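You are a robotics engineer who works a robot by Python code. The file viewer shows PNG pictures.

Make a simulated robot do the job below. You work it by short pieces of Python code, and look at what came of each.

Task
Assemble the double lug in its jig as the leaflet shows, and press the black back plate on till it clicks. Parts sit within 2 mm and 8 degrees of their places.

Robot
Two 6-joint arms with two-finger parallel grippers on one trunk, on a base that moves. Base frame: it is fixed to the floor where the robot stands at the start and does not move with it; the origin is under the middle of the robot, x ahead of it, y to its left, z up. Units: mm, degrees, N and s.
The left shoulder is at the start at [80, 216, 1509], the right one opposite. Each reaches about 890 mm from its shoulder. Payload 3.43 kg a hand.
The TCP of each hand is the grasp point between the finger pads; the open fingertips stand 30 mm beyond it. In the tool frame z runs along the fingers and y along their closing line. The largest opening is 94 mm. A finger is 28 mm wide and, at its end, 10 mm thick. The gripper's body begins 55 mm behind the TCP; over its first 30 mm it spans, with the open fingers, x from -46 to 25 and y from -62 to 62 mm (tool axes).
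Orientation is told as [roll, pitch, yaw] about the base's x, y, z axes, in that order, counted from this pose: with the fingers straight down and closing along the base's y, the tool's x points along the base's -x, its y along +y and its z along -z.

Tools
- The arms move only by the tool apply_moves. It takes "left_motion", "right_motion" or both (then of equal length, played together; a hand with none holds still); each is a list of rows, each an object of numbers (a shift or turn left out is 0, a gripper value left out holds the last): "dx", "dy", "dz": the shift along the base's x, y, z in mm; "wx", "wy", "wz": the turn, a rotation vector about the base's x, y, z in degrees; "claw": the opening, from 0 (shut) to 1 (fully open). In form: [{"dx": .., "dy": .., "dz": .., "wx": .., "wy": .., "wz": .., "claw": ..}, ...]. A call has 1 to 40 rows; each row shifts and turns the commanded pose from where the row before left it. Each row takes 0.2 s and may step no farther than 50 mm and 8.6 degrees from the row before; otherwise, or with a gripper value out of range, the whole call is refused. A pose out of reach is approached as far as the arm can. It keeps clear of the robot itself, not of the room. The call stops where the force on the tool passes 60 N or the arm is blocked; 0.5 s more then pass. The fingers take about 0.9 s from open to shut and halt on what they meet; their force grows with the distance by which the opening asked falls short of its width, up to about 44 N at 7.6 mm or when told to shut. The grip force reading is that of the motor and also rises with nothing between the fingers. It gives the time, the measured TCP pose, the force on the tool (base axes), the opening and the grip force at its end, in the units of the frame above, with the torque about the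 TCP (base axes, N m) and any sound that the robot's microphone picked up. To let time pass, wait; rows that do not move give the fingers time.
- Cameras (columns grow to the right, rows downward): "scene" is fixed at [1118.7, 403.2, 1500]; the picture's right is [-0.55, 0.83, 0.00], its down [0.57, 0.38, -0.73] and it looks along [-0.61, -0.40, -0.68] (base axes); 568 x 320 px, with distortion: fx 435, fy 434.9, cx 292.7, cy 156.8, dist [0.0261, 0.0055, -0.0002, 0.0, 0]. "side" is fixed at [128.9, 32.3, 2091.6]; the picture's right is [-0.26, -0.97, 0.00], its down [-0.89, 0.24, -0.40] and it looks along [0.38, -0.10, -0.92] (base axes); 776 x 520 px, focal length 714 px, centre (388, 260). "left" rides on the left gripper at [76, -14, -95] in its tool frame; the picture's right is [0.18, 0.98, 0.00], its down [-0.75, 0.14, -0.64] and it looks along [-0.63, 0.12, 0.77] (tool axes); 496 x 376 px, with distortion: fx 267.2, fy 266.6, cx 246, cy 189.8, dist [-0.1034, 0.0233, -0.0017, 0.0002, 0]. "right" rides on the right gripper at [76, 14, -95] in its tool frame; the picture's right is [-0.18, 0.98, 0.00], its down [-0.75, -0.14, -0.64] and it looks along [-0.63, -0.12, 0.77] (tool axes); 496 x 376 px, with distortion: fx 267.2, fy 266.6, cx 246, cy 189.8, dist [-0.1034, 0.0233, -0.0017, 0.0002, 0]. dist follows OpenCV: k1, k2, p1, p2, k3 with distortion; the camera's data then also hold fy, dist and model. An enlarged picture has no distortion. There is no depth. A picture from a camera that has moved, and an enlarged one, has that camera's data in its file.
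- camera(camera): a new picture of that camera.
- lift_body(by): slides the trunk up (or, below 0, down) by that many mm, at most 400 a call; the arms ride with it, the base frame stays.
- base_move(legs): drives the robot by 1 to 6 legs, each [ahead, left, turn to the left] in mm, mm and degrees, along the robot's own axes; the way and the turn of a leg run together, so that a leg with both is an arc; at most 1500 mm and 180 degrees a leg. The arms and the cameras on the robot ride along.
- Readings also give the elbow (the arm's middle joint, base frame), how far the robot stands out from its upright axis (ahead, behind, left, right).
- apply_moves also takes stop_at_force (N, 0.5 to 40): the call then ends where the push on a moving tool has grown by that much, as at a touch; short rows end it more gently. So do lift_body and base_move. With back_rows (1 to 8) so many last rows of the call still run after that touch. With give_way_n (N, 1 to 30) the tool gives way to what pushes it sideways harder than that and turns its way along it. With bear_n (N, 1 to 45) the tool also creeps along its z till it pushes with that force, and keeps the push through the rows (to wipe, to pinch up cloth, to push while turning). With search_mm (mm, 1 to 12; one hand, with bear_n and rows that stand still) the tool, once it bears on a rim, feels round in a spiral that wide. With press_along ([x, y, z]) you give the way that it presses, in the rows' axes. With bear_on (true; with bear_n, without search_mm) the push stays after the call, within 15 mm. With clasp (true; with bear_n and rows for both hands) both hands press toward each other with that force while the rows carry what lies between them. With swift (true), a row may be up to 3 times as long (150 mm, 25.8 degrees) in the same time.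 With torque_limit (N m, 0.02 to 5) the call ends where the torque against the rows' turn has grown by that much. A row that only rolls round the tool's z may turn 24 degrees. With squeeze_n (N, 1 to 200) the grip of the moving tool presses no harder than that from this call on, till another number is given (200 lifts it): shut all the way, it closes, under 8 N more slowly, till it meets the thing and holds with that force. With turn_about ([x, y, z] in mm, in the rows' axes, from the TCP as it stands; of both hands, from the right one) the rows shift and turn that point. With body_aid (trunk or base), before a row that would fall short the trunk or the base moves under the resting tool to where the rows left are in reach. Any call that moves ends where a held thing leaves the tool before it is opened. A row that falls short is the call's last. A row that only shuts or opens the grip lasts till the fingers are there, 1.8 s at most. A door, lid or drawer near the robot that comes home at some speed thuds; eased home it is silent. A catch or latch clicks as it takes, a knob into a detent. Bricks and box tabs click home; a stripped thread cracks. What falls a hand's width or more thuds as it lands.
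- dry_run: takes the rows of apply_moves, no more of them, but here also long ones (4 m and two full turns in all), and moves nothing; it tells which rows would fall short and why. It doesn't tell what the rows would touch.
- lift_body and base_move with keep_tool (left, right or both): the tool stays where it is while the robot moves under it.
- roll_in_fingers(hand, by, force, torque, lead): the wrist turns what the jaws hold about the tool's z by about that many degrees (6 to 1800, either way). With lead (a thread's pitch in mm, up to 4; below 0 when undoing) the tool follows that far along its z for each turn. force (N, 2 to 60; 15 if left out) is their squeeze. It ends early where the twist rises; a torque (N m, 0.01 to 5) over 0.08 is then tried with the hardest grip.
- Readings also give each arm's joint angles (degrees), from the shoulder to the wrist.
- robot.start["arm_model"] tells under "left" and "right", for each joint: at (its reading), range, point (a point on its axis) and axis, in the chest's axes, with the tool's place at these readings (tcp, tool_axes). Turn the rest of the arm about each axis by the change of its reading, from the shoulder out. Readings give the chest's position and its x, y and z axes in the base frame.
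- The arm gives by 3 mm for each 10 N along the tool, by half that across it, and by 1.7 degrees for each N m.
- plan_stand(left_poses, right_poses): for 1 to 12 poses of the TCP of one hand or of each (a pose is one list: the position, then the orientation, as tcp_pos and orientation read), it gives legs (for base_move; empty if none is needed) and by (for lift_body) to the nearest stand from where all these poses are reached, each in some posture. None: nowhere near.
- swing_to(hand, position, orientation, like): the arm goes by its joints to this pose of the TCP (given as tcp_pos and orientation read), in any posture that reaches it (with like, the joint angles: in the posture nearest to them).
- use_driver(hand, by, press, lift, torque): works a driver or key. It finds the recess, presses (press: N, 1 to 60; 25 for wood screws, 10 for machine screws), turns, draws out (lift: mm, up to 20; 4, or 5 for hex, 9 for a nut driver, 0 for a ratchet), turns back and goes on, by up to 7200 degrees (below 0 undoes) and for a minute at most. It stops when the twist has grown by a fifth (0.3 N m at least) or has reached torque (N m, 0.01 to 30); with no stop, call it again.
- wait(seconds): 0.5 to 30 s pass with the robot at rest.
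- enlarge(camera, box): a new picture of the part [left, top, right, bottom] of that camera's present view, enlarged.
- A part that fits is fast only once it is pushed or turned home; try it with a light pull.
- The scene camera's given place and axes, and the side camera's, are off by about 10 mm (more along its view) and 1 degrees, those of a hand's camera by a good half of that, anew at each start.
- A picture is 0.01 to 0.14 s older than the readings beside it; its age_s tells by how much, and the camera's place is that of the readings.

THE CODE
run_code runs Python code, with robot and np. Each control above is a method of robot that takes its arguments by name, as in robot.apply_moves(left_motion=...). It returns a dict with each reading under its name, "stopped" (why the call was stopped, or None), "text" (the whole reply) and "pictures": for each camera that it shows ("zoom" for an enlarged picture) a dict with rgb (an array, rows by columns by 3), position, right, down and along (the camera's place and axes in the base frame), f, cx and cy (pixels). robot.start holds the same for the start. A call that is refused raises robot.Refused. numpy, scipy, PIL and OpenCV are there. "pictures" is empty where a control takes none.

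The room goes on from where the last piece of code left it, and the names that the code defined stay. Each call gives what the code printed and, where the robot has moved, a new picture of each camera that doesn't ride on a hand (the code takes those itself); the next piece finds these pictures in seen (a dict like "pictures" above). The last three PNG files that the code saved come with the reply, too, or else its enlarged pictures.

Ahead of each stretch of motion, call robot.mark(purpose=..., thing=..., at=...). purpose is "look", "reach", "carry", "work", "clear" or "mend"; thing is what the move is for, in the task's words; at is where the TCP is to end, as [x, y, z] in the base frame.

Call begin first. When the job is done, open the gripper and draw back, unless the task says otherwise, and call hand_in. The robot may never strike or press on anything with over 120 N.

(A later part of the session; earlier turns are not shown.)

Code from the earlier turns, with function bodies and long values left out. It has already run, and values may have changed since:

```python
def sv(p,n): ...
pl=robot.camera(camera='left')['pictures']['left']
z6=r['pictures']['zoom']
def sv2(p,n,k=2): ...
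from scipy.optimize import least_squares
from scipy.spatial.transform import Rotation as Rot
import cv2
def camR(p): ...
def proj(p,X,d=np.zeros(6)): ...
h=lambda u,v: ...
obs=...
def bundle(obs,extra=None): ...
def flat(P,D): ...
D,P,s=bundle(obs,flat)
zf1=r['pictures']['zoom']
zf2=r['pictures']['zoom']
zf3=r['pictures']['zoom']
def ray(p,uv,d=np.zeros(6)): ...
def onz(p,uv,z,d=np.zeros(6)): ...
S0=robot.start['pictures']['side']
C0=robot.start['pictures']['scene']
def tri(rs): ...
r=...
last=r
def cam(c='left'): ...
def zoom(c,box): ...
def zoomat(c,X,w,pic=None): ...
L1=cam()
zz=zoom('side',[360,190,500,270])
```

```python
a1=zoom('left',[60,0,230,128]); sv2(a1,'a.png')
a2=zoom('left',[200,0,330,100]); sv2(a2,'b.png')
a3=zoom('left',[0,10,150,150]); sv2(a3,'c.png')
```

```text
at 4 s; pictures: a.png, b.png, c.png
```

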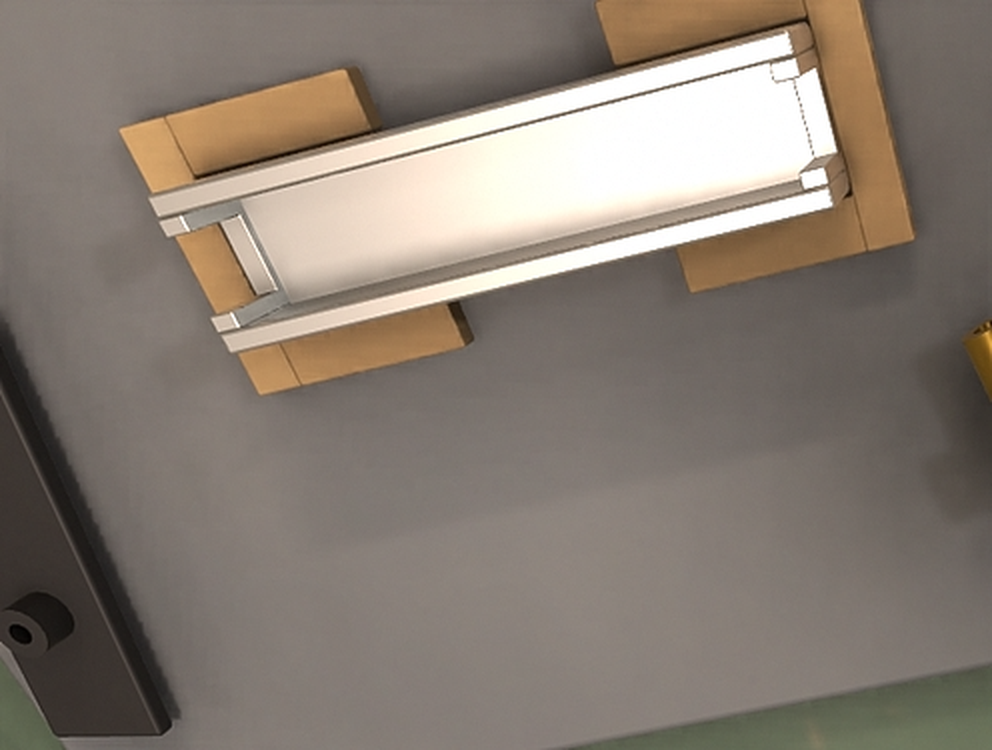

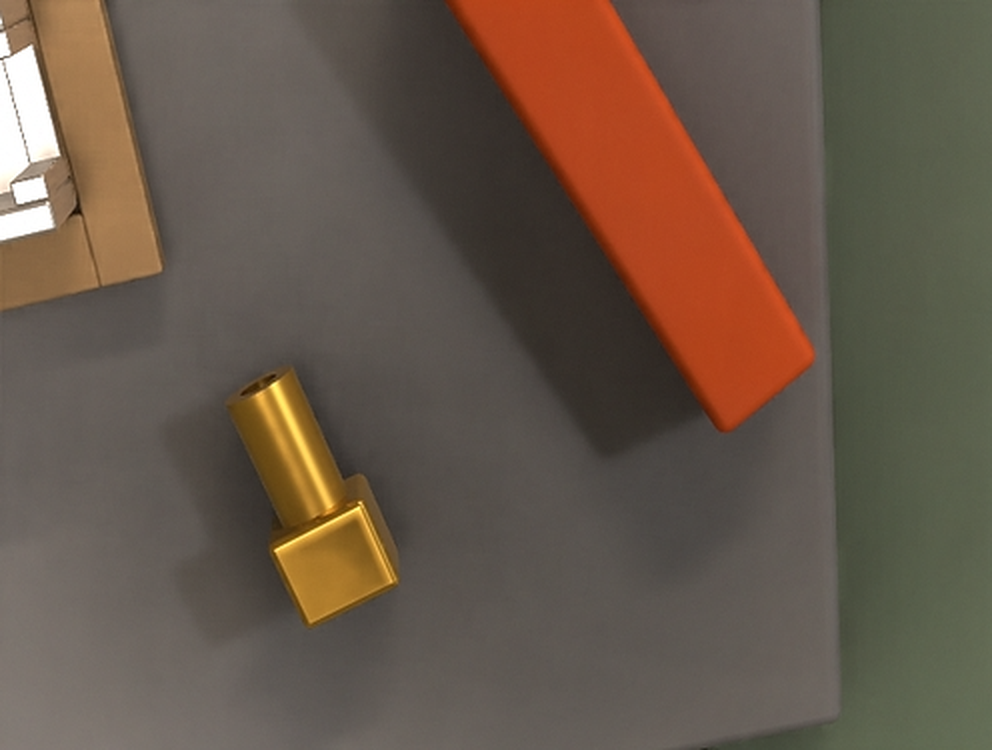

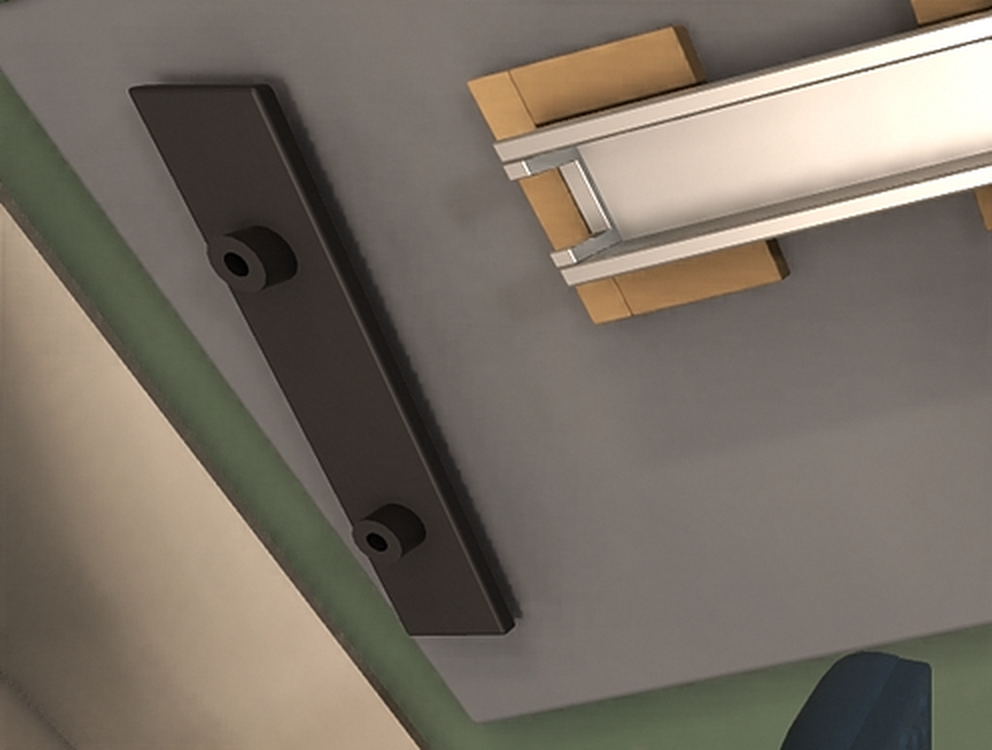

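```python
obs+=[('hNR','left',a1,h(149,197)),('hFR','left',a1,h(231,352)),('hNL','left',a1,h(787,29)),('hFL','left',a1,h(833,211)),
('jNR','left',a1,h(119,130)),('jFR','left',a1,h(260,394)),('jFL','left',a1,h(915,240)),
('n2FL','left',a2,h(399,585)),('n2FR','left',a2,h(307,629)),('n2NL','left',a2,h(362,498)),('n2NR','left',a2,h(268,542)),('n2tip','left',a2,h(259,386)),
('oFL','left',a2,h(818,358)),('oFR','left',a2,h(723,437)),('mFL','left',a2,h(839,721)),
('bossN','left',a3,h(236,264)),('bossF','left',a3,h(376,541)),('pNR','left',a3,h(127,88)),('pNL','left',a3,h(255,85)),('pFR','left',a3,h(409,635)),('pFL','left',a3,h(505,634)),('mFR','left',a3,h(476,723))]
D,P,s=bundle(obs,flat); print(D,s.cost)
for k in ['hNR','hNL','hFL','hFR','n2FL','n2FR','n2NL','n2NR','n2tip','mFL']: print(k,P[k])
R0=np.diag([-1.,1,-1])
def Rof(o): return Rot.from_euler('xyz',o,degrees=True)
def rows_to(p0,o0,wps,claw0=None,step=20,rstep=8.0):
    rows=[];p=np.array(p0,float);R=Rof(o0);c=claw0
    for w in wps:
        p1=np.array(w[0],float);R1=Rof(w[1]);c1=w[2] if len(w)>2 else None
        rv=np.degrees((R1*R.inv()).as_rotvec());d=p1-p
        n=int(max(1,np.ceil(np.linalg.norm(d)/step),np.ceil(np.linalg.norm(rv)/rstep)))
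        for i in range(n):
            row=dict(zip(['dx','dy','dz','wx','wy','wz'],map(float,np.r_[d,rv]/n)))
            if c1 is not None: row['claw']=float(c1/94)
            rows.append(row)
        p,R=p1,R1
    return rows
def show(r):
    print('t',r['time'],'pos',r['left_tcp_pos'],'ori',r['left_orientation'],'F',r['left_ft_force'],'T',r['left_wrist_torque'],'gap',r['left_finger_gap'],'grip',r['left_grip_force'],'stop',r['stopped'])
    for l in r['text'].splitlines():
        if not l.startswith(('time','left_','right_','trunk','robot x','stands','chest')): print('  >',l)
def go(wps,step=20,rstep=8.0,**kw):
    global last
    rows=rows_to(last['left_tcp_pos'],last['left_orientation'],wps,step=step,rstep=rstep)
    last=robot.apply_moves(left_motion=rows,**kw); show(last); return last
def mv(rows,**kw):
    global last
    last=robot.apply_moves(left_motion=rows,**kw); show(last); return last
wp=[([771,132,880],[0,0,-174],22)]
dr=robot.dry_run(left_motion=rows_to(last['left_tcp_pos'],last['left_orientation'],wp+[([771,132,834],[0,0,-174]),([771,132,880],[0,0,-174]),([724,8,870],[0,0,-97.4])]))
print(dr['text'])
```

```text
{'side': array([  1.  ,  -0.58, -13.98,   0.17,  -0.78,  -0.33]), 'scene': array([-3.29, -0.91,  3.92, -0.37, -0.65, -0.69]), 'left': array([ 0.19, -5.72, -1.39, -0.4 , -0.28,  0.23]), 'right': array([ 4.03, -0.17, -3.24, -0.06, -0.01, -0.29])} 28.75225608000828
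hNR [713.11  21.42 823.89]
hNL [726.24 120.92 823.8 ]
hFL [747.53 117.81 823.94]
hFR [733.95  18.59 823.88]
n2FL [799.83 141.89 815.34]
n2FR [801.32 128.59 815.12]
n2NL [788.29 140.92 815.43]
n2NR [789.8  127.64 814.98]
n2tip [773.01 132.31 808.35]
mFL [843.16 196.25 800.09]
every row is in reach
at 4 s; pictures: scene, side
```

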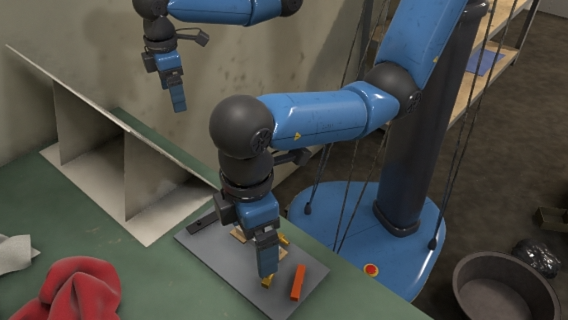

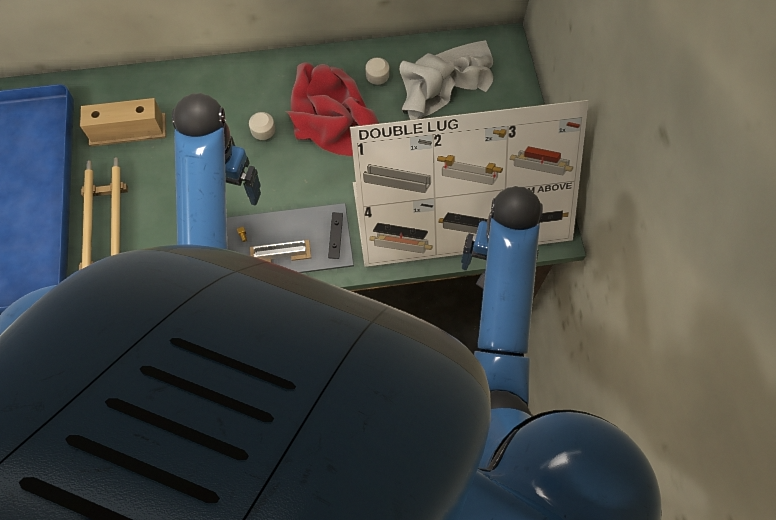

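```python
robot.mark(purpose='reach',thing='far brass nut',at=[800,135,841])
go([([800,135.3,866],[0,0,6.3],26)],step=22)
L2=cam(); sv2(L2,'a.png')
b1=zoomat('left',[790,134,818],130,L2); sv2(b1,'b.png')
b2=zoomat('scene',[790,134,825],95); sv2(b2,'c.png')
```

```text
t 5.8 pos [799.7, 134.3, 865.1] ori [0.1, 0.0, 6.3] F [0.4, 0.5, -0.5] T [0.05, 0.04, -0.03] gap 26.5 grip 0.1 stop None
  > left joints allow a turn about the tool's z of: [190.0, -150.0]
at 6 s; pictures: scene, side, a.png, b.png, c.png
```

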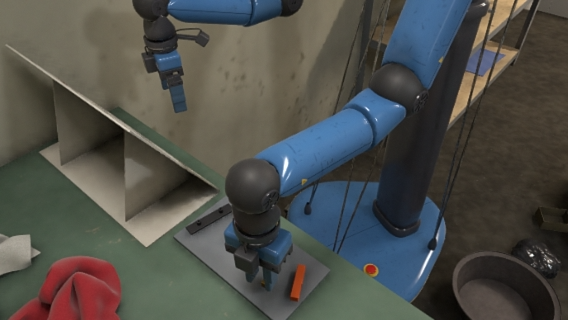

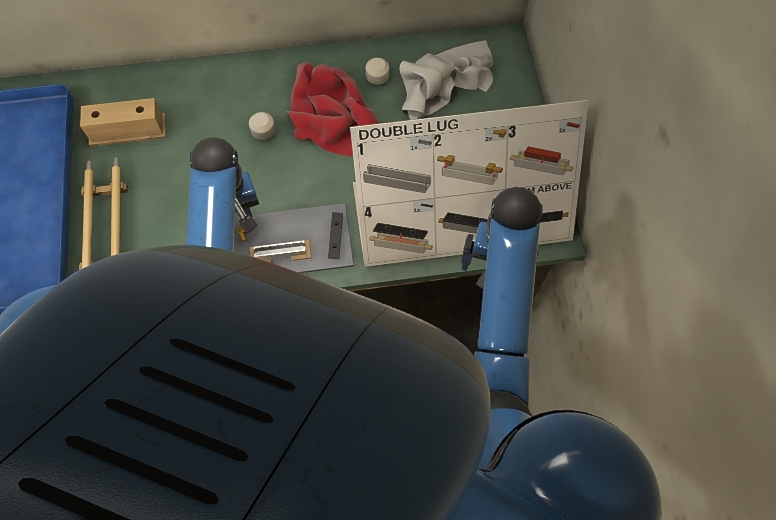

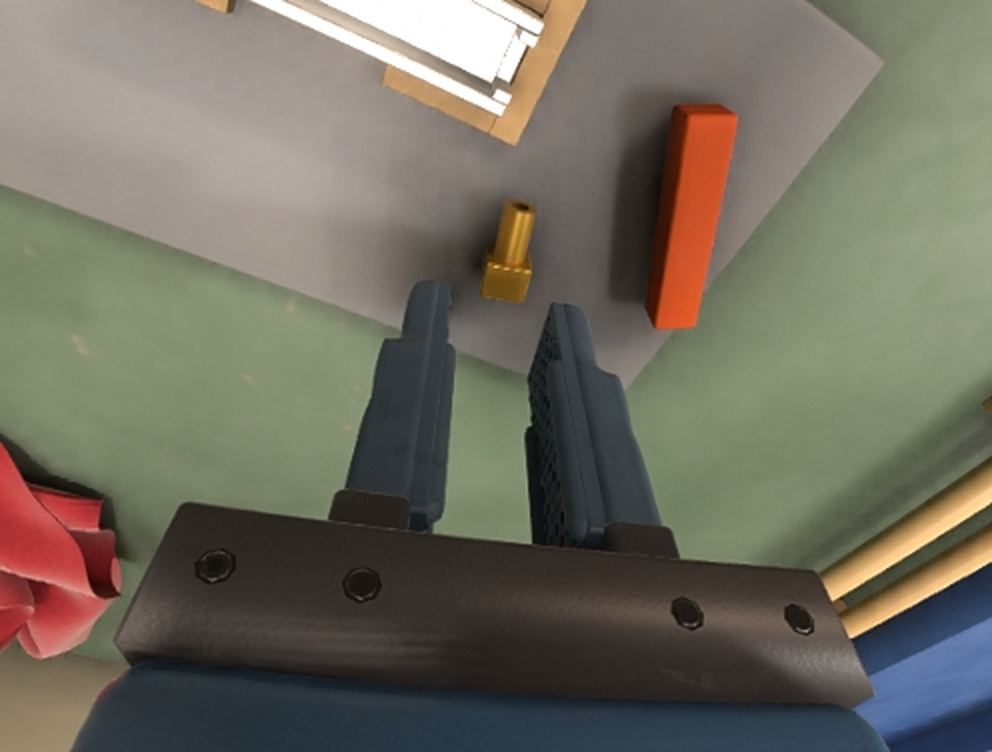

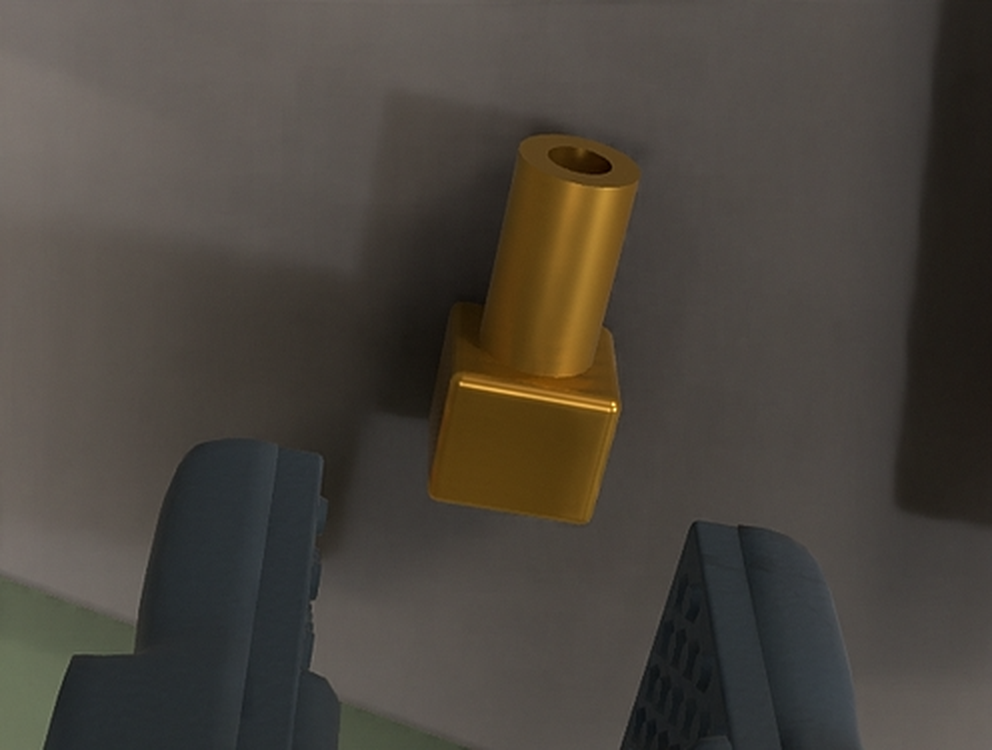

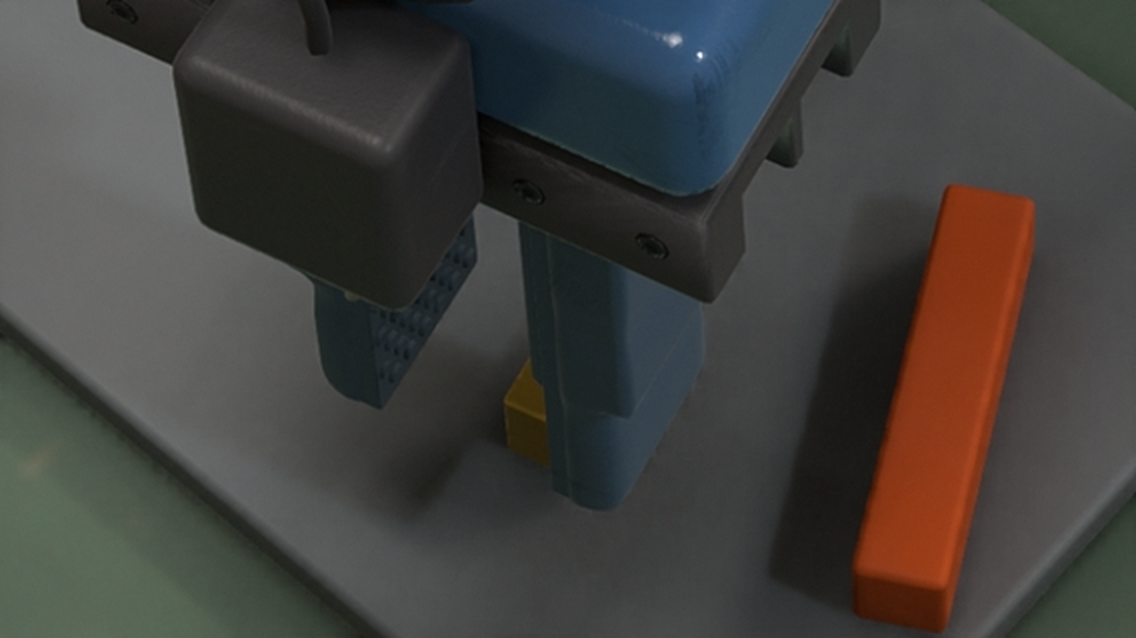

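```python
r=robot.camera(camera='left'); print(r['text']); print(r.keys())
print({k:v for k,v in L2.items() if k!='rgb'})
for p,t,o in [(pl,[534.4,349.8,1072.2],[0,0,0]),(L1,[808.0, 134.1, 972.2],[0,0,-30.3]),(L2,last['left_tcp_pos'],last['left_orientation'])]:
    Rt=Rof(o).as_matrix()@R0
    print(Rt.T@(p['position']-np.array(t)), np.round(camR(p)@Rt,4).tolist())
b3=zoom('left',[180,0,380,170]); sv2(b3,'a.png')
```

```text
taken
dict_keys(['stopped', 'text', 'taken', 'pictures'])
{'position': array([725.4, 111.4, 962.1]), 'right': array([-0.29,  0.96,  0.  ]), 'down': array([0.73, 0.22, 0.64]), 'along': array([ 0.61,  0.19, -0.77]), 'f': 267.2, 'cx': 246.0, 'cy': 189.8, 'fy': 266.6, 'dist': array([-0.1 ,  0.02, -0.  ,  0.  ,  0.  ]), 'model': 'radial', 'age_s': 0.027}
[ 77.9 -14.5 -96.7] [[0.1849, 0.9828, -0.0016], [-0.754, 0.1407, -0.6416], [-0.6303, 0.1198, 0.767]]
[ 76.03 -16.17 -97.1 ] [[0.1879, 0.9823, -0.0003], [-0.7538, 0.1441, -0.6411], [-0.6297, 0.1207, 0.7674]]
[ 76.36 -14.44 -97.03] [[0.1845, 0.9829, 0.0003], [-0.753, 0.1414, -0.6425], [-0.6315, 0.1183, 0.7663]]
at 6 s; pictures: a.png
```

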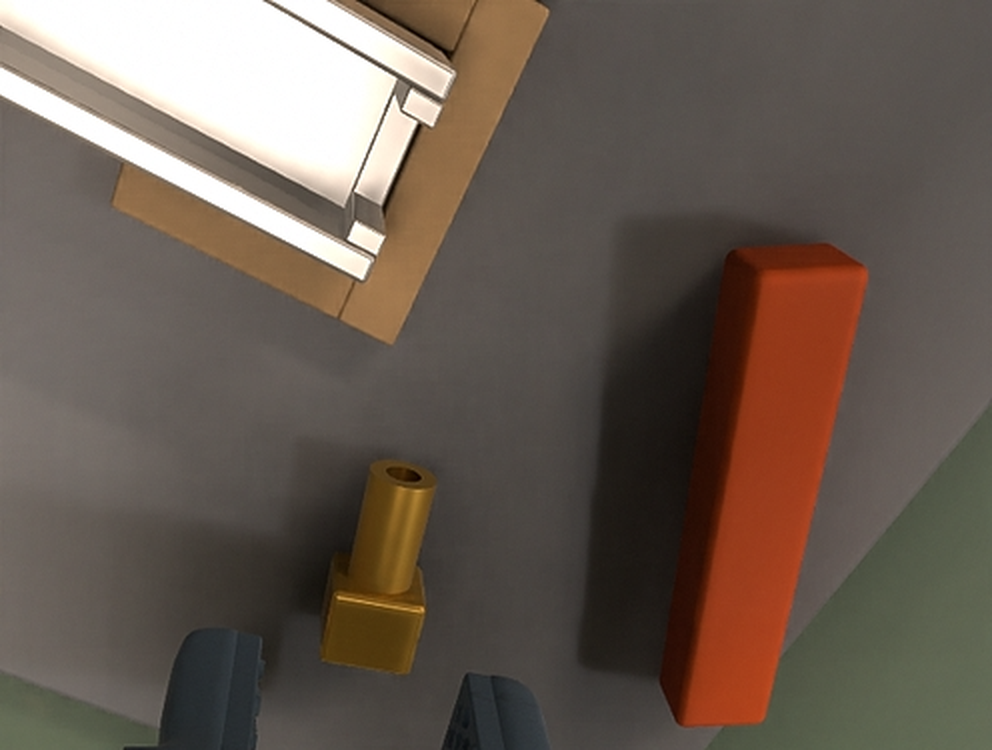

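```python
ST={}
def stand(n,r,pic): ST[n]=dict(pos=np.array(r['left_tcp_pos'],float),ori=np.array(r['left_orientation'],float),gap=r['left_finger_gap'],cpos=np.array(pic['position']))
stand('s0',robot.start,pl); stand('s1',dict(left_tcp_pos=[808.0,134.1,972.2],left_orientation=[0,0,-30.3],left_finger_gap=93.9),L1); stand('s2',last,L2)
O=[]
for n,c,p,uv in obs:
    st=None
    if c=='left': st='s0' if p is z6 else 's1'
    O.append((n,c,p,uv,st))
def add(c,p,st,**k):
    for n,uv in k.items(): O.append((n,c,p,h(*uv),st))
add('left',b1,'s2',Fpm=(324,454),Fpp=(694,519),n2tip=(580,161),n2NR=(452,373),n2NL=(622,402),n2FL=(591,526),n2FR=(428,498))
add('left',zf3,'s0',Fpm=(297,194),Fpp=(738,270),Fmp=(697,365),Fmm=(298,300))
add('scene',b2,'s2',Fmm=(383,410),Fmp=(552,491))
add('scene',zf2,'s0',Fmm=(297,419),Fmp=(681,561))
add('left',b3,'s2',hNL=(457,71),hFL=(364,283),jFL=(392,346),jNL=(549,11),oNL=(868,267),oNR=(757,268),oFL=(765,724),oFR=(678,726))
add('left',L2,'s2',mNL=(884,64))
Rm0=Rot.from_matrix(np.array([[0.1857,0.9826,-0.0005],[-0.7536,0.1421,-0.6417],[-0.6305,0.1196,0.7669]]))  # tool->cam
def pj(p,Xc):
    x=Xc[...,0]/Xc[...,2]; y=Xc[...,1]/Xc[...,2]
    if 'dist' in p:
        k1,k2,p1,p2,k3=p['dist']; r2=x*x+y*y; s=1+k1*r2+k2*r2*r2
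        x,y=x*s+2*p1*x*y+p2*(r2+2*x*x), y*s+p1*(r2+2*y*y)+2*p2*x*y
    return np.stack([p['f']*x+p['cx'],p.get('fy',p['f'])*y+p['cy']],-1)
M={}
def bundle2():
    global P,D,M
    names=[n for n in dict.fromkeys(o[0] for o in O) if n[0]!='F']; sts=list(ST)
    def unpack(x):
        m={}; m['D']={c:x[6*i:6*i+6] for i,c in enumerate(['side','scene','right'])}
        m['mt']=x[18:21]+[76,-14,-95]; m['mR']=(Rot.from_rotvec(np.radians(x[21:24]))*Rm0).as_matrix()
        m['w']=14+x[24]; m['y0']=x[25]; m['co']=x[26:29]+[76.7,-15,-97]; k=29; m['T']={}
        for s_ in sts:
            m['T'][s_]=(ST[s_]['pos']+x[k:k+3],Rof(ST[s_]['ori']+x[k+3:k+6]).as_matrix()@R0,x[k:k+6]); k+=6
        m['P']={n:x[k+3*i:k+3*i+3] for i,n in enumerate(names)}
        return m
    def res(x):
        m=unpack(x); r=[]
        DR={c:Rot.from_rotvec(np.radians(d[3:])).as_matrix() for c,d in m['D'].items()}
        for n,c,p,uv,st in O:
            if st: t,Rt,_=m['T'][st]
            if n[0]=='F':
                X=t+Rt@np.array([m['w']*(1 if n[1]=='p' else -1),(ST[st]['gap']/2+m['y0'])*(1 if n[2]=='p' else -1),30])
            elif n[0]=='T': X=t+Rt@m['P'][n]
            else: X=m['P'][n]
            if c=='left': Xc=m['mR']@(Rt.T@(X-t)-m['mt'])
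            else: Xc=DR[c]@(camR(p)@(X-p['position'])-m['D'][c][:3])
            sg=np.hypot(0.7,p['f']/Xc[2]*(0.1 if n[0] in 'hjbT' or 'tip' in n else 0.3))
            r+=list((pj(p,Xc)-uv)/sg)
        for c,d in m['D'].items(): r+=list(d/(np.array([6,6,10,.6,.6,.6])*(.55 if c=='right' else 1)))
        r+=list(x[18:24]/np.array([4,4,4,.4,.4,.4]))+[x[24]/1.,x[25]/.7]
        for s_ in sts:
            t,Rt,d=m['T'][s_]; k=3 if s_=='s0' else 1
            r+=list(d/np.array([.5*k,.5*k,.5,.08,.08,.08*k]))+list((t+Rt@m['co']-ST[s_]['cpos'])/np.array([.7*k,.7*k,.7]))
        r+=flat(m['P'],None)
        return np.array(r)
    x0=np.r_[np.zeros(29+6*len(sts)),np.concatenate([P.get(n,np.array([5.,0,35]) if n[0]=='T' else np.array([730.,70,815])) for n in names])]
    s=least_squares(res,x0,loss='soft_l1'); M=unpack(s.x); P=M['P']; D.update(M['D'])
    e=np.abs(s.fun[:2*len(O)].reshape(-1,2)).max(1)
    print('cost',round(s.cost,1),'mount',M['mt'],s.x[21:24],'w',round(M['w'],2),'y0',round(M['y0'],2),'bad',[(O[i][0],O[i][1],O[i][4],round(e[i],1)) for i in np.where(e>2.5)[0]])
    for s_ in sts: print(s_,M['T'][s_][0],M['T'][s_][2])
bundle2()
for k,v in P.items(): print(k,v)
```

```text
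cost 53.4 mount [ 86.06 -18.08 -97.13] [-0.38 -0.64  0.47] w 13.79 y0 0.7 bad [('hNL', 'left', 's0', np.float64(3.6)), ('hFR', 'left', 's0', np.float64(3.0)), ('jNL', 'left', 's0', np.float64(2.8))]
s0 [ 534.12  349.87 1071.96] [-0.28  0.07 -0.24  0.03  0.01 -0.04]
s1 [808.26 133.38 972.34] [ 0.26 -0.72  0.14 -0.02 -0.02  0.06]
s2 [799.44 134.99 865.14] [-0.26  0.69  0.04  0.    0.01 -0.02]
hNR [710.12  23.78 828.99]
hNL [722.54 122.3  828.9 ]
hFL [743.8  119.4  829.12]
hFR [730.8   21.06 828.97]
jNR [700.13  15.99 811.9 ]
jNL [715.15 131.85 811.83]
jFL [753.49 126.96 811.99]
jFR [738.47  11.44 812.04]
mFL [838.08 197.64 805.18]
mFR [802.25 -78.42 805.16]
mNR [664.65 -60.58 805.19]
mNL [700.85 215.27 805.18]
bossF [757.03 -49.58 824.8 ]
bossN [709.69 -33.94 824.74]
pFL [783.67 -47.22 815.25]
pFR [777.21 -67.54 815.15]
pNL [689.37 -15.85 815.21]
pNR [682.75 -36.41 815.21]
n1NL [691.04 108.12 820.36]
n1NR [689.11  97.05 820.29]
n1FL [704.28 105.9  820.36]
n1FR [702.39  95.05 820.51]
n1tip [700.34 123.26 813.72]
n2FL [795.32 143.64 820.58]
n2FR [796.92 130.33 820.22]
n2NL [783.88 142.47 820.42]
n2NR [785.56 129.16 819.93]
n2tip [768.78 133.87 813.59]
oFL [786.93 200.34 819.78]
oFR [791.71 187.64 819.74]
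oNL [725.76 176.92 819.72]
oNR [730.27 164.48 819.71]
at 6 s; pictures: none, as the robot has not moved
```

```python
def pw(c,p,X,st=None):
    X=np.array(X,float)
    if c=='left':
        t,Rt=(M['T'][st][:2] if isinstance(st,str) else st); return pj(p,((X-t)@Rt-M['mt'])@M['mR'].T)
    return proj(p,X,D[c]).reshape(X.shape[:-1]+(2,))
for n,c,p,uv,st in O:
    if n[0]=='F':
        t,Rt,_=M['T'][st]; X=t+Rt@np.array([M['w']*(1 if n[1]=='p' else -1),(ST[st]['gap']/2+M['y0'])*(1 if n[2]=='p' else -1),30])
        print(n,c,st,pw(c,p,X,st)-uv)
    elif st=='s2': print(n,c,st,pw(c,p,P[n],st)-uv)
print(D)
# right fingers in scene at start
t=np.array([528.2,-152.8,1027.3])
for q,uv in [((-13.8,-47.6,30),(361,472)),((13.8,-47.6,30),(424,430)),((-13.8,47.6,30),(626,574))]:
    print('right finger',pw('scene',zf1,t+R0@np.array(q))-h(*uv))
R1=cam('right'); sv2(R1,'a.png')
b4=zoom('side',[205,165,305,260]); sv(b4,'b.png')
```

```text
Fpm left s2 [0.15 0.38]
Fpp left s2 [0.4  0.47]
n2tip left s2 [-0.01  0.35]
n2NR left s2 [ 2.03 -0.01]
n2NL left s2 [-0.16  0.79]
n2FL left s2 [-2.05  0.17]
n2FR left s2 [0.16 0.01]
Fpm left s0 [-0.01 -0.73]
Fpp left s0 [0.68 0.18]
Fmp left s0 [-1.49 -0.94]
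Fmm left s0 [-0.67  0.58]
Fmm scene s2 [-0.25  0.29]
Fmp scene s2 [ 0.76 -0.4 ]
Fmm scene s0 [0.66 0.21]
Fmp scene s0 [-0.91 -0.37]
hNL left s2 [0.24 0.24]
hFL left s2 [-0.1  -0.58]
jFL left s2 [ 0.35 -0.19]
jNL left s2 [ 0.19 -0.07]
oNL left s2 [ 0.17 -1.04]
oNR left s2 [-0.29  0.83]
oFL left s2 [-0.35 -0.43]
oFR left s2 [-0.31  0.42]
mNL left s2 [ 0.07 -0.95]
{'side': array([ 0.32, -0.76, -6.62,  0.2 , -0.7 , -0.06]), 'scene': array([ 1.81, -5.18,  9.97, -0.33, -0.46, -0.44]), 'left': array([ 0.19, -5.72, -1.39, -0.4 , -0.28,  0.23]), 'right': array([ 8.23,  0.11, -3.06, -0.04, -0.19, -0.21])}
right finger [-2.48 -1.9 ]
right finger [-1.78 -2.52]
right finger [-2.67 -1.47]
at 6 s; pictures: a.png, b.png
```

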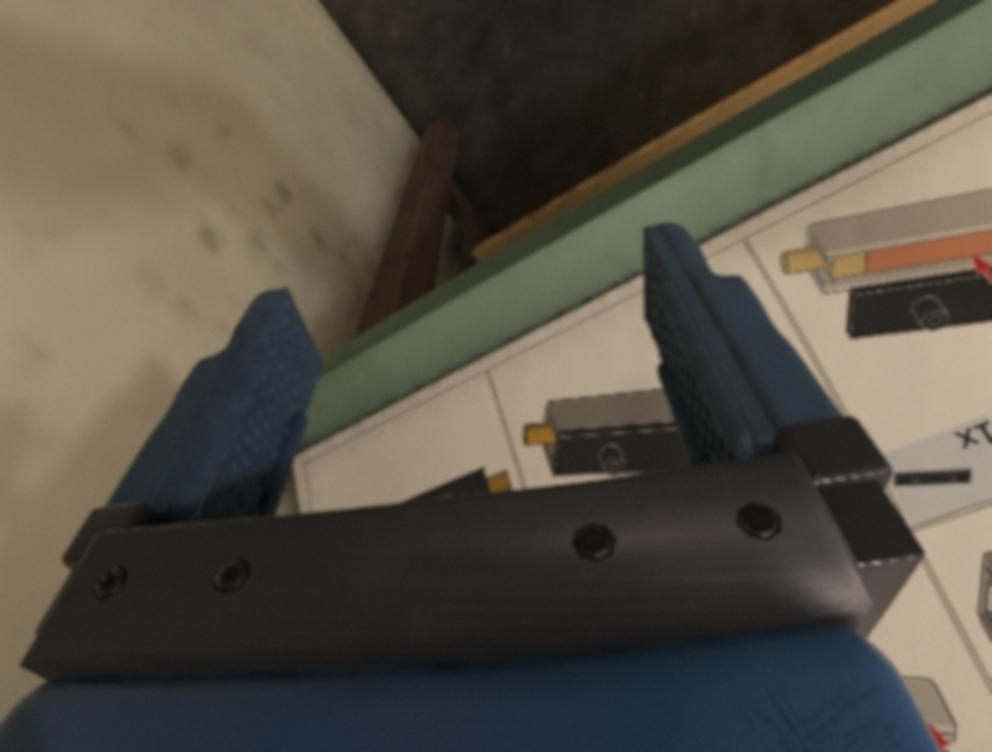

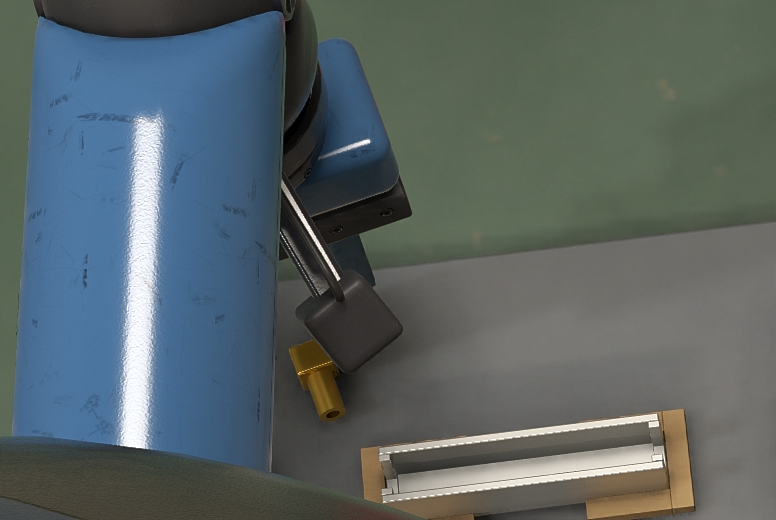

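```python
robot.mark(purpose='reach',thing='far brass nut',at=[795.4,137,845.8])
mv([dict(dx=-3.5,dy=1.8,dz=-10,wz=0.4),dict(dx=-0.5,dy=0.2,dz=-6),dict(dz=-3.3)])
L3=cam(); stand('s3',last,L3)
def zat(c,X,w,st=None):
    p={'left':L2,'scene':C0,'side':S0}[c]
    if c=='left' and st is None: st=(np.array(last['left_tcp_pos']),Rof(last['left_orientation']).as_matrix()@R0)
    u,v=pw(c,p,X,st); H,W=np.asarray(p['rgb']).shape[:2]; hh=w*H/W
    l=np.clip(u-w/2,0,W-w); t=np.clip(v-hh/2,0,H-hh)
    return zoom(c,[l,t,l+w,t+hh])
c1=zat('left',[778,134,818],130); sv2(c1,'a.png')
c2=zat('scene',[790,134,825],95); sv2(c2,'b.png')
c3=zoom('left',[180,0,400,190]); sv2(c3,'c.png')
```

```text
t 6.7 pos [795.6, 136.3, 846.1] ori [0.1, 0.1, 7.0] F [-0.1, -0.5, 0.2] T [-0.02, -0.02, 0.0] gap 26.5 grip 0.1 stop None
  > left joints allow a turn about the tool's z of: [190.0, -150.0]
at 7 s; pictures: scene, side, a.png, b.png, c.png
```

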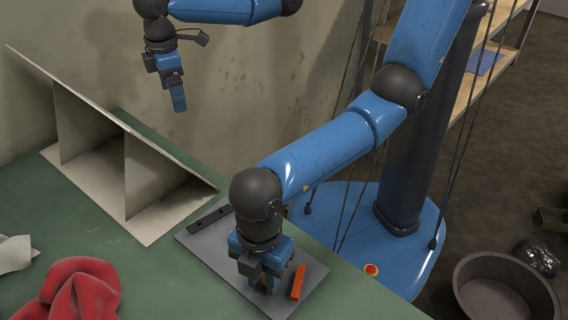

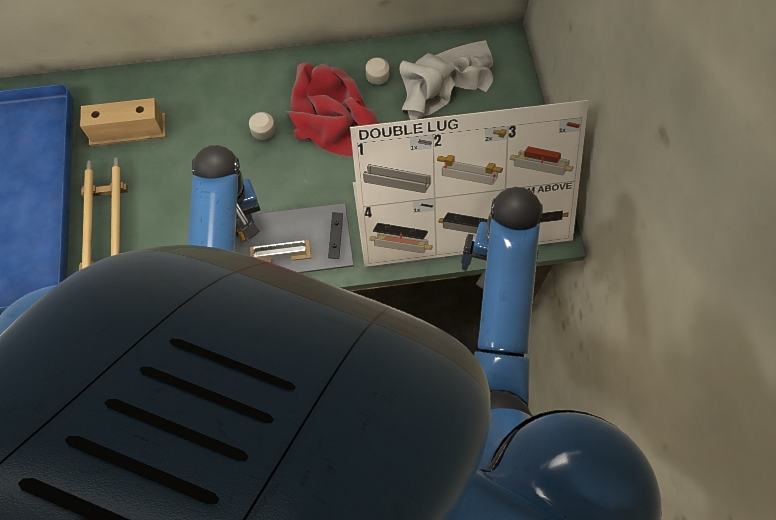

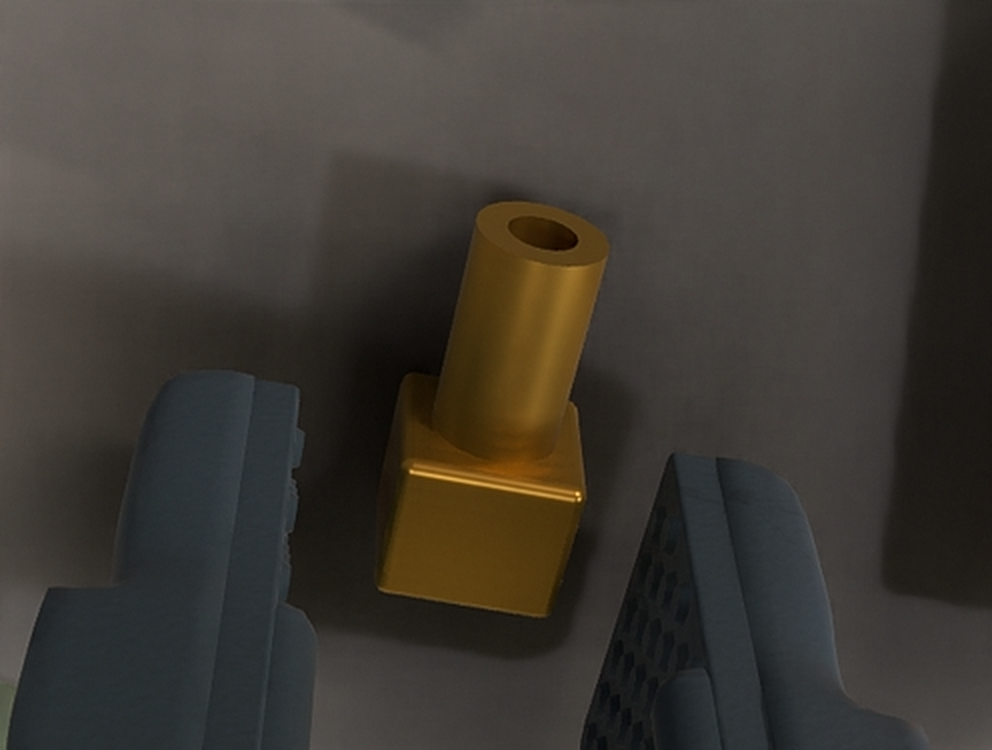

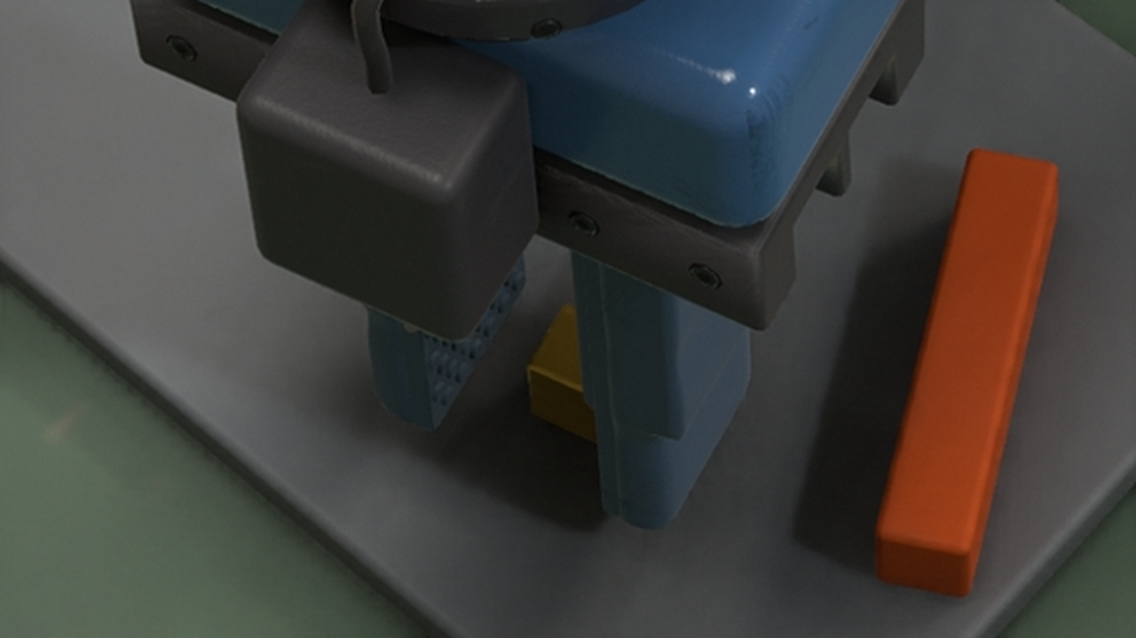

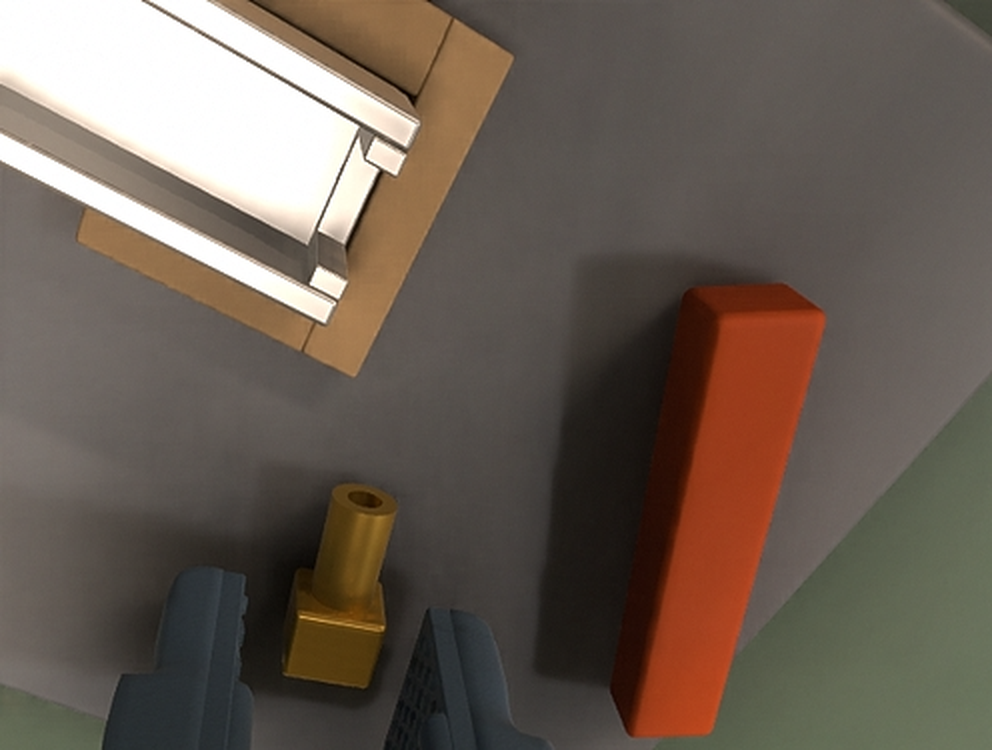

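```python
add('left',c1,'s3',Fpm=(300,386),Fpp=(672,452),n2tip=(543,234),n2NR=(400,458),n2NL=(588,491),n2FL=(550,620),n2FR=(376,590))
add('scene',c2,'s3',Fmm=(434,431),Fmp=(602,512),n2FR=(527,367))
add('left',c3,'s3',hNL=(421,120),hFL=(326,326),jFL=(356,377),jNL=(514,55),oNL=(827,314),oNR=(715,315),oFL=(715,736),oFR=(628,738))
bundle2()
def intool(X,st): t,Rt,_=M['T'][st]; return (np.array(X)-t)@Rt
for k in ['n2FL','n2FR','n2NL','n2NR','n2tip','hNR','hNL','hFL','hFR']: print(k,P[k],intool(P[k],'s3'))
def rayL(p,uv,st):
    t,Rt=(M['T'][st][:2] if isinstance(st,str) else st)
    if 'dist' in p:
        K=np.array([[p['f'],0,p['cx']],[0,p['fy'],p['cy']],[0,0,1]]); x,y=cv2.undistortPoints(np.array(uv,float).reshape(1,1,2),K,np.array(p['dist'],float))[0,0]
    else: x,y=(uv[0]-p['cx'])/p['f'],(uv[1]-p['cy'])/p['f']
    return t+Rt@M['mt'], Rt@M['mR'].T@np.array([x,y,1])
def onzL(p,uv,z,st): o,v=rayL(p,h(*uv),st); return o+v*(z-o[2])/v[2]
def hframe():
    c=np.mean([P[k] for k in ['hNR','hNL','hFL','hFR']],0); u=P['hNL']+P['hFL']-P['hNR']-P['hFR']; u[2]=0; u/=np.linalg.norm(u)
    return c,np.array([u,[u[1],-u[0],0],[0,0,1]])
def inH(X): c,A=hframe(); return (np.array(X)-c)@A.T
hc,HA=hframe(); print(hc,np.degrees(np.arctan2(HA[0,1],HA[0,0])))
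for uv in [(421,120),(407,150),(375,136),(364,159),(396,177),(320,264),(348,280),(309,285),(336,301),(326,326)]: print(uv,inH(onzL(c3,uv,hc[2],'s3')))
print('barrel',np.linalg.norm(onzL(c1,(475,222),P['n2tip'][2],'s3')-onzL(c1,(610,246),P['n2tip'][2],'s3')))
```

```text
cost 59.3 mount [ 85.88 -17.96 -97.21] [-0.46 -0.62  0.49] w 13.8 y0 0.7 bad [('hNL', 'left', 's0', np.float64(3.6)), ('hFR', 'left', 's0', np.float64(3.0)), ('jNL', 'left', 's0', np.float64(2.6))]
s0 [ 534.01  349.97 1072.05] [-0.39  0.17 -0.15  0.04  0.01 -0.04]
s1 [808.12 133.44 972.35] [ 0.12 -0.66  0.15 -0.03 -0.01  0.08]
s2 [799.12 135.01 865.11] [-0.58  0.71  0.01  0.    0.03 -0.  ]
s3 [795.98 136.22 846.05] [ 0.38 -0.08 -0.05 -0.01 -0.03 -0.04]
n2FL [794.97 143.76 820.47] [ 0.06  7.57 25.59]
n2FR [796.71 130.42 819.93] [-0.05 -5.89 26.11]
n2NL [783.52 142.54 820.21] [11.57  7.75 25.87]
n2NR [785.27 129.1  819.68] [11.46 -5.81 26.37]
n2tip [768.46 133.91 813.43] [27.56  0.99 32.66]
hNR [709.83  23.72 828.89] [  99.14 -101.25   17.12]
hNL [722.2  122.28 828.79] [74.91 -4.91 17.35]
hFL [743.53 119.43 829.02] [ 54.08 -10.33  17.09]
hFR [730.52  21.03 828.87] [  78.93 -106.43   17.11]
[726.52  71.62 828.89] 82.65599981799177
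(421, 120) [ 49.58 -10.77   0.  ]
(407, 150) [49.58 -7.92  0.  ]
(375, 136) [46.1  -7.58  0.  ]
(364, 159) [46.03 -5.33  0.  ]
(396, 177) [49.72 -5.34  0.  ]
(320, 264) [46.27  5.42  0.  ]
(348, 280) [49.71  5.54  0.  ]
(309, 285) [46.1   7.84  0.  ]
(336, 301) [49.49  8.03  0.  ]
(326, 326) [49.65 10.88  0.  ]
barrel 9.693908126090951
at 7 s; pictures: none, as the robot has not moved
```

```python
mv([dict(dy=0.7,dz=-0.3,claw=0),dict(claw=0)],squeeze_n=16)
c4=zat('left',[778,134,818],130); sv2(c4,'a.png')
```

```text
t 8.7 pos [794.8, 136.2, 847.6] ori [0.1, 0.1, 7.0] F [-0.4, 0.4, -0.2] T [0.02, -0.03, -0.02] gap 13.1 grip 13.5 stop None
  > left joints allow a turn about the tool's z of: [190.0, -150.0]
at 9 s; pictures: scene, side, a.png
```

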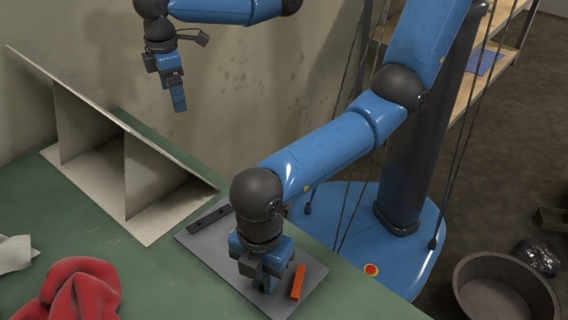

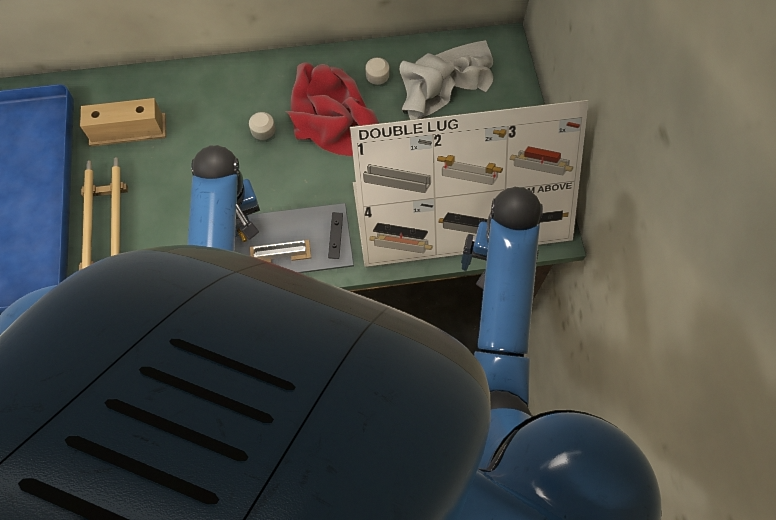

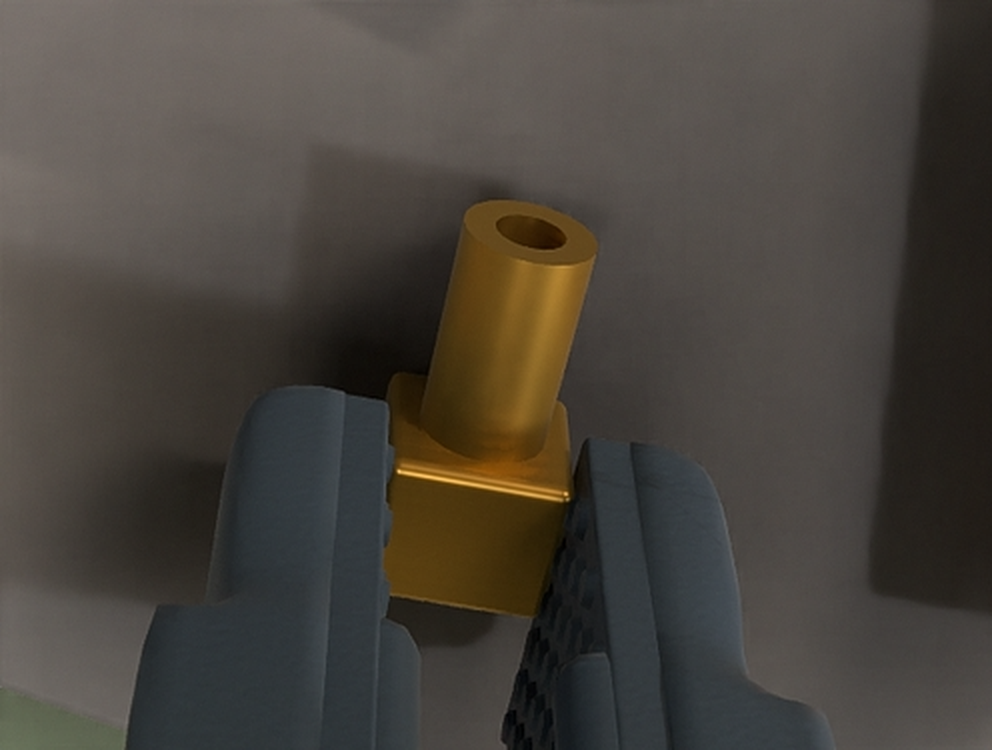

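```python
cur=np.array([795.98,136.9,845.75]); curo=np.array([0.08,0.05,6.9])
def go(wps,step=20,rstep=8.0,**kw):
    global last,cur,curo
    rows=rows_to(cur,curo,wps,step=step,rstep=rstep)
    last=robot.apply_moves(left_motion=rows,**kw); show(last)
    cur=np.array(wps[-1][0],float); curo=np.array(wps[-1][1],float)
    if last['stopped']: cur=np.array(last['left_tcp_pos'],float)
    return last
def fromH(u,v,z): c,A=hframe(); return c+np.array([u,v,z])@A
YH=82.65
tg=fromH(-33.5,0,45); print(tg)
robot.mark(purpose='carry',thing='first brass nut',at=[float(x) for x in fromH(-33.5,0,31)])
go([(cur+[0,0,16],[0,0,6.9]),(cur+[-4,-5,33],[0,0,13]),(tg+[3,4,6],[0,0,YH-6]),(tg,[0,0,YH])])
L4=cam(); stand('s4',last,L4); sv2(L4,'a.png')
d1=zat('left',fromH(-48,0,0),130); sv2(d1,'b.png')
d2=zat('scene',fromH(-20,0,5),95); sv2(d2,'c.png')
```

```text
[722.24  38.39 873.89]
t 11.3 pos [721.9, 37.9, 874.8] ori [-0.1, -0.1, 82.7] F [1.2, 0.6, -0.1] T [0.0, 0.03, 0.01] gap 13.1 grip 12.9 stop None
  > left joints allow a turn about the tool's z of: [280.0, -60.0]
at 11 s; pictures: scene, side, a.png, b.png, c.png
```

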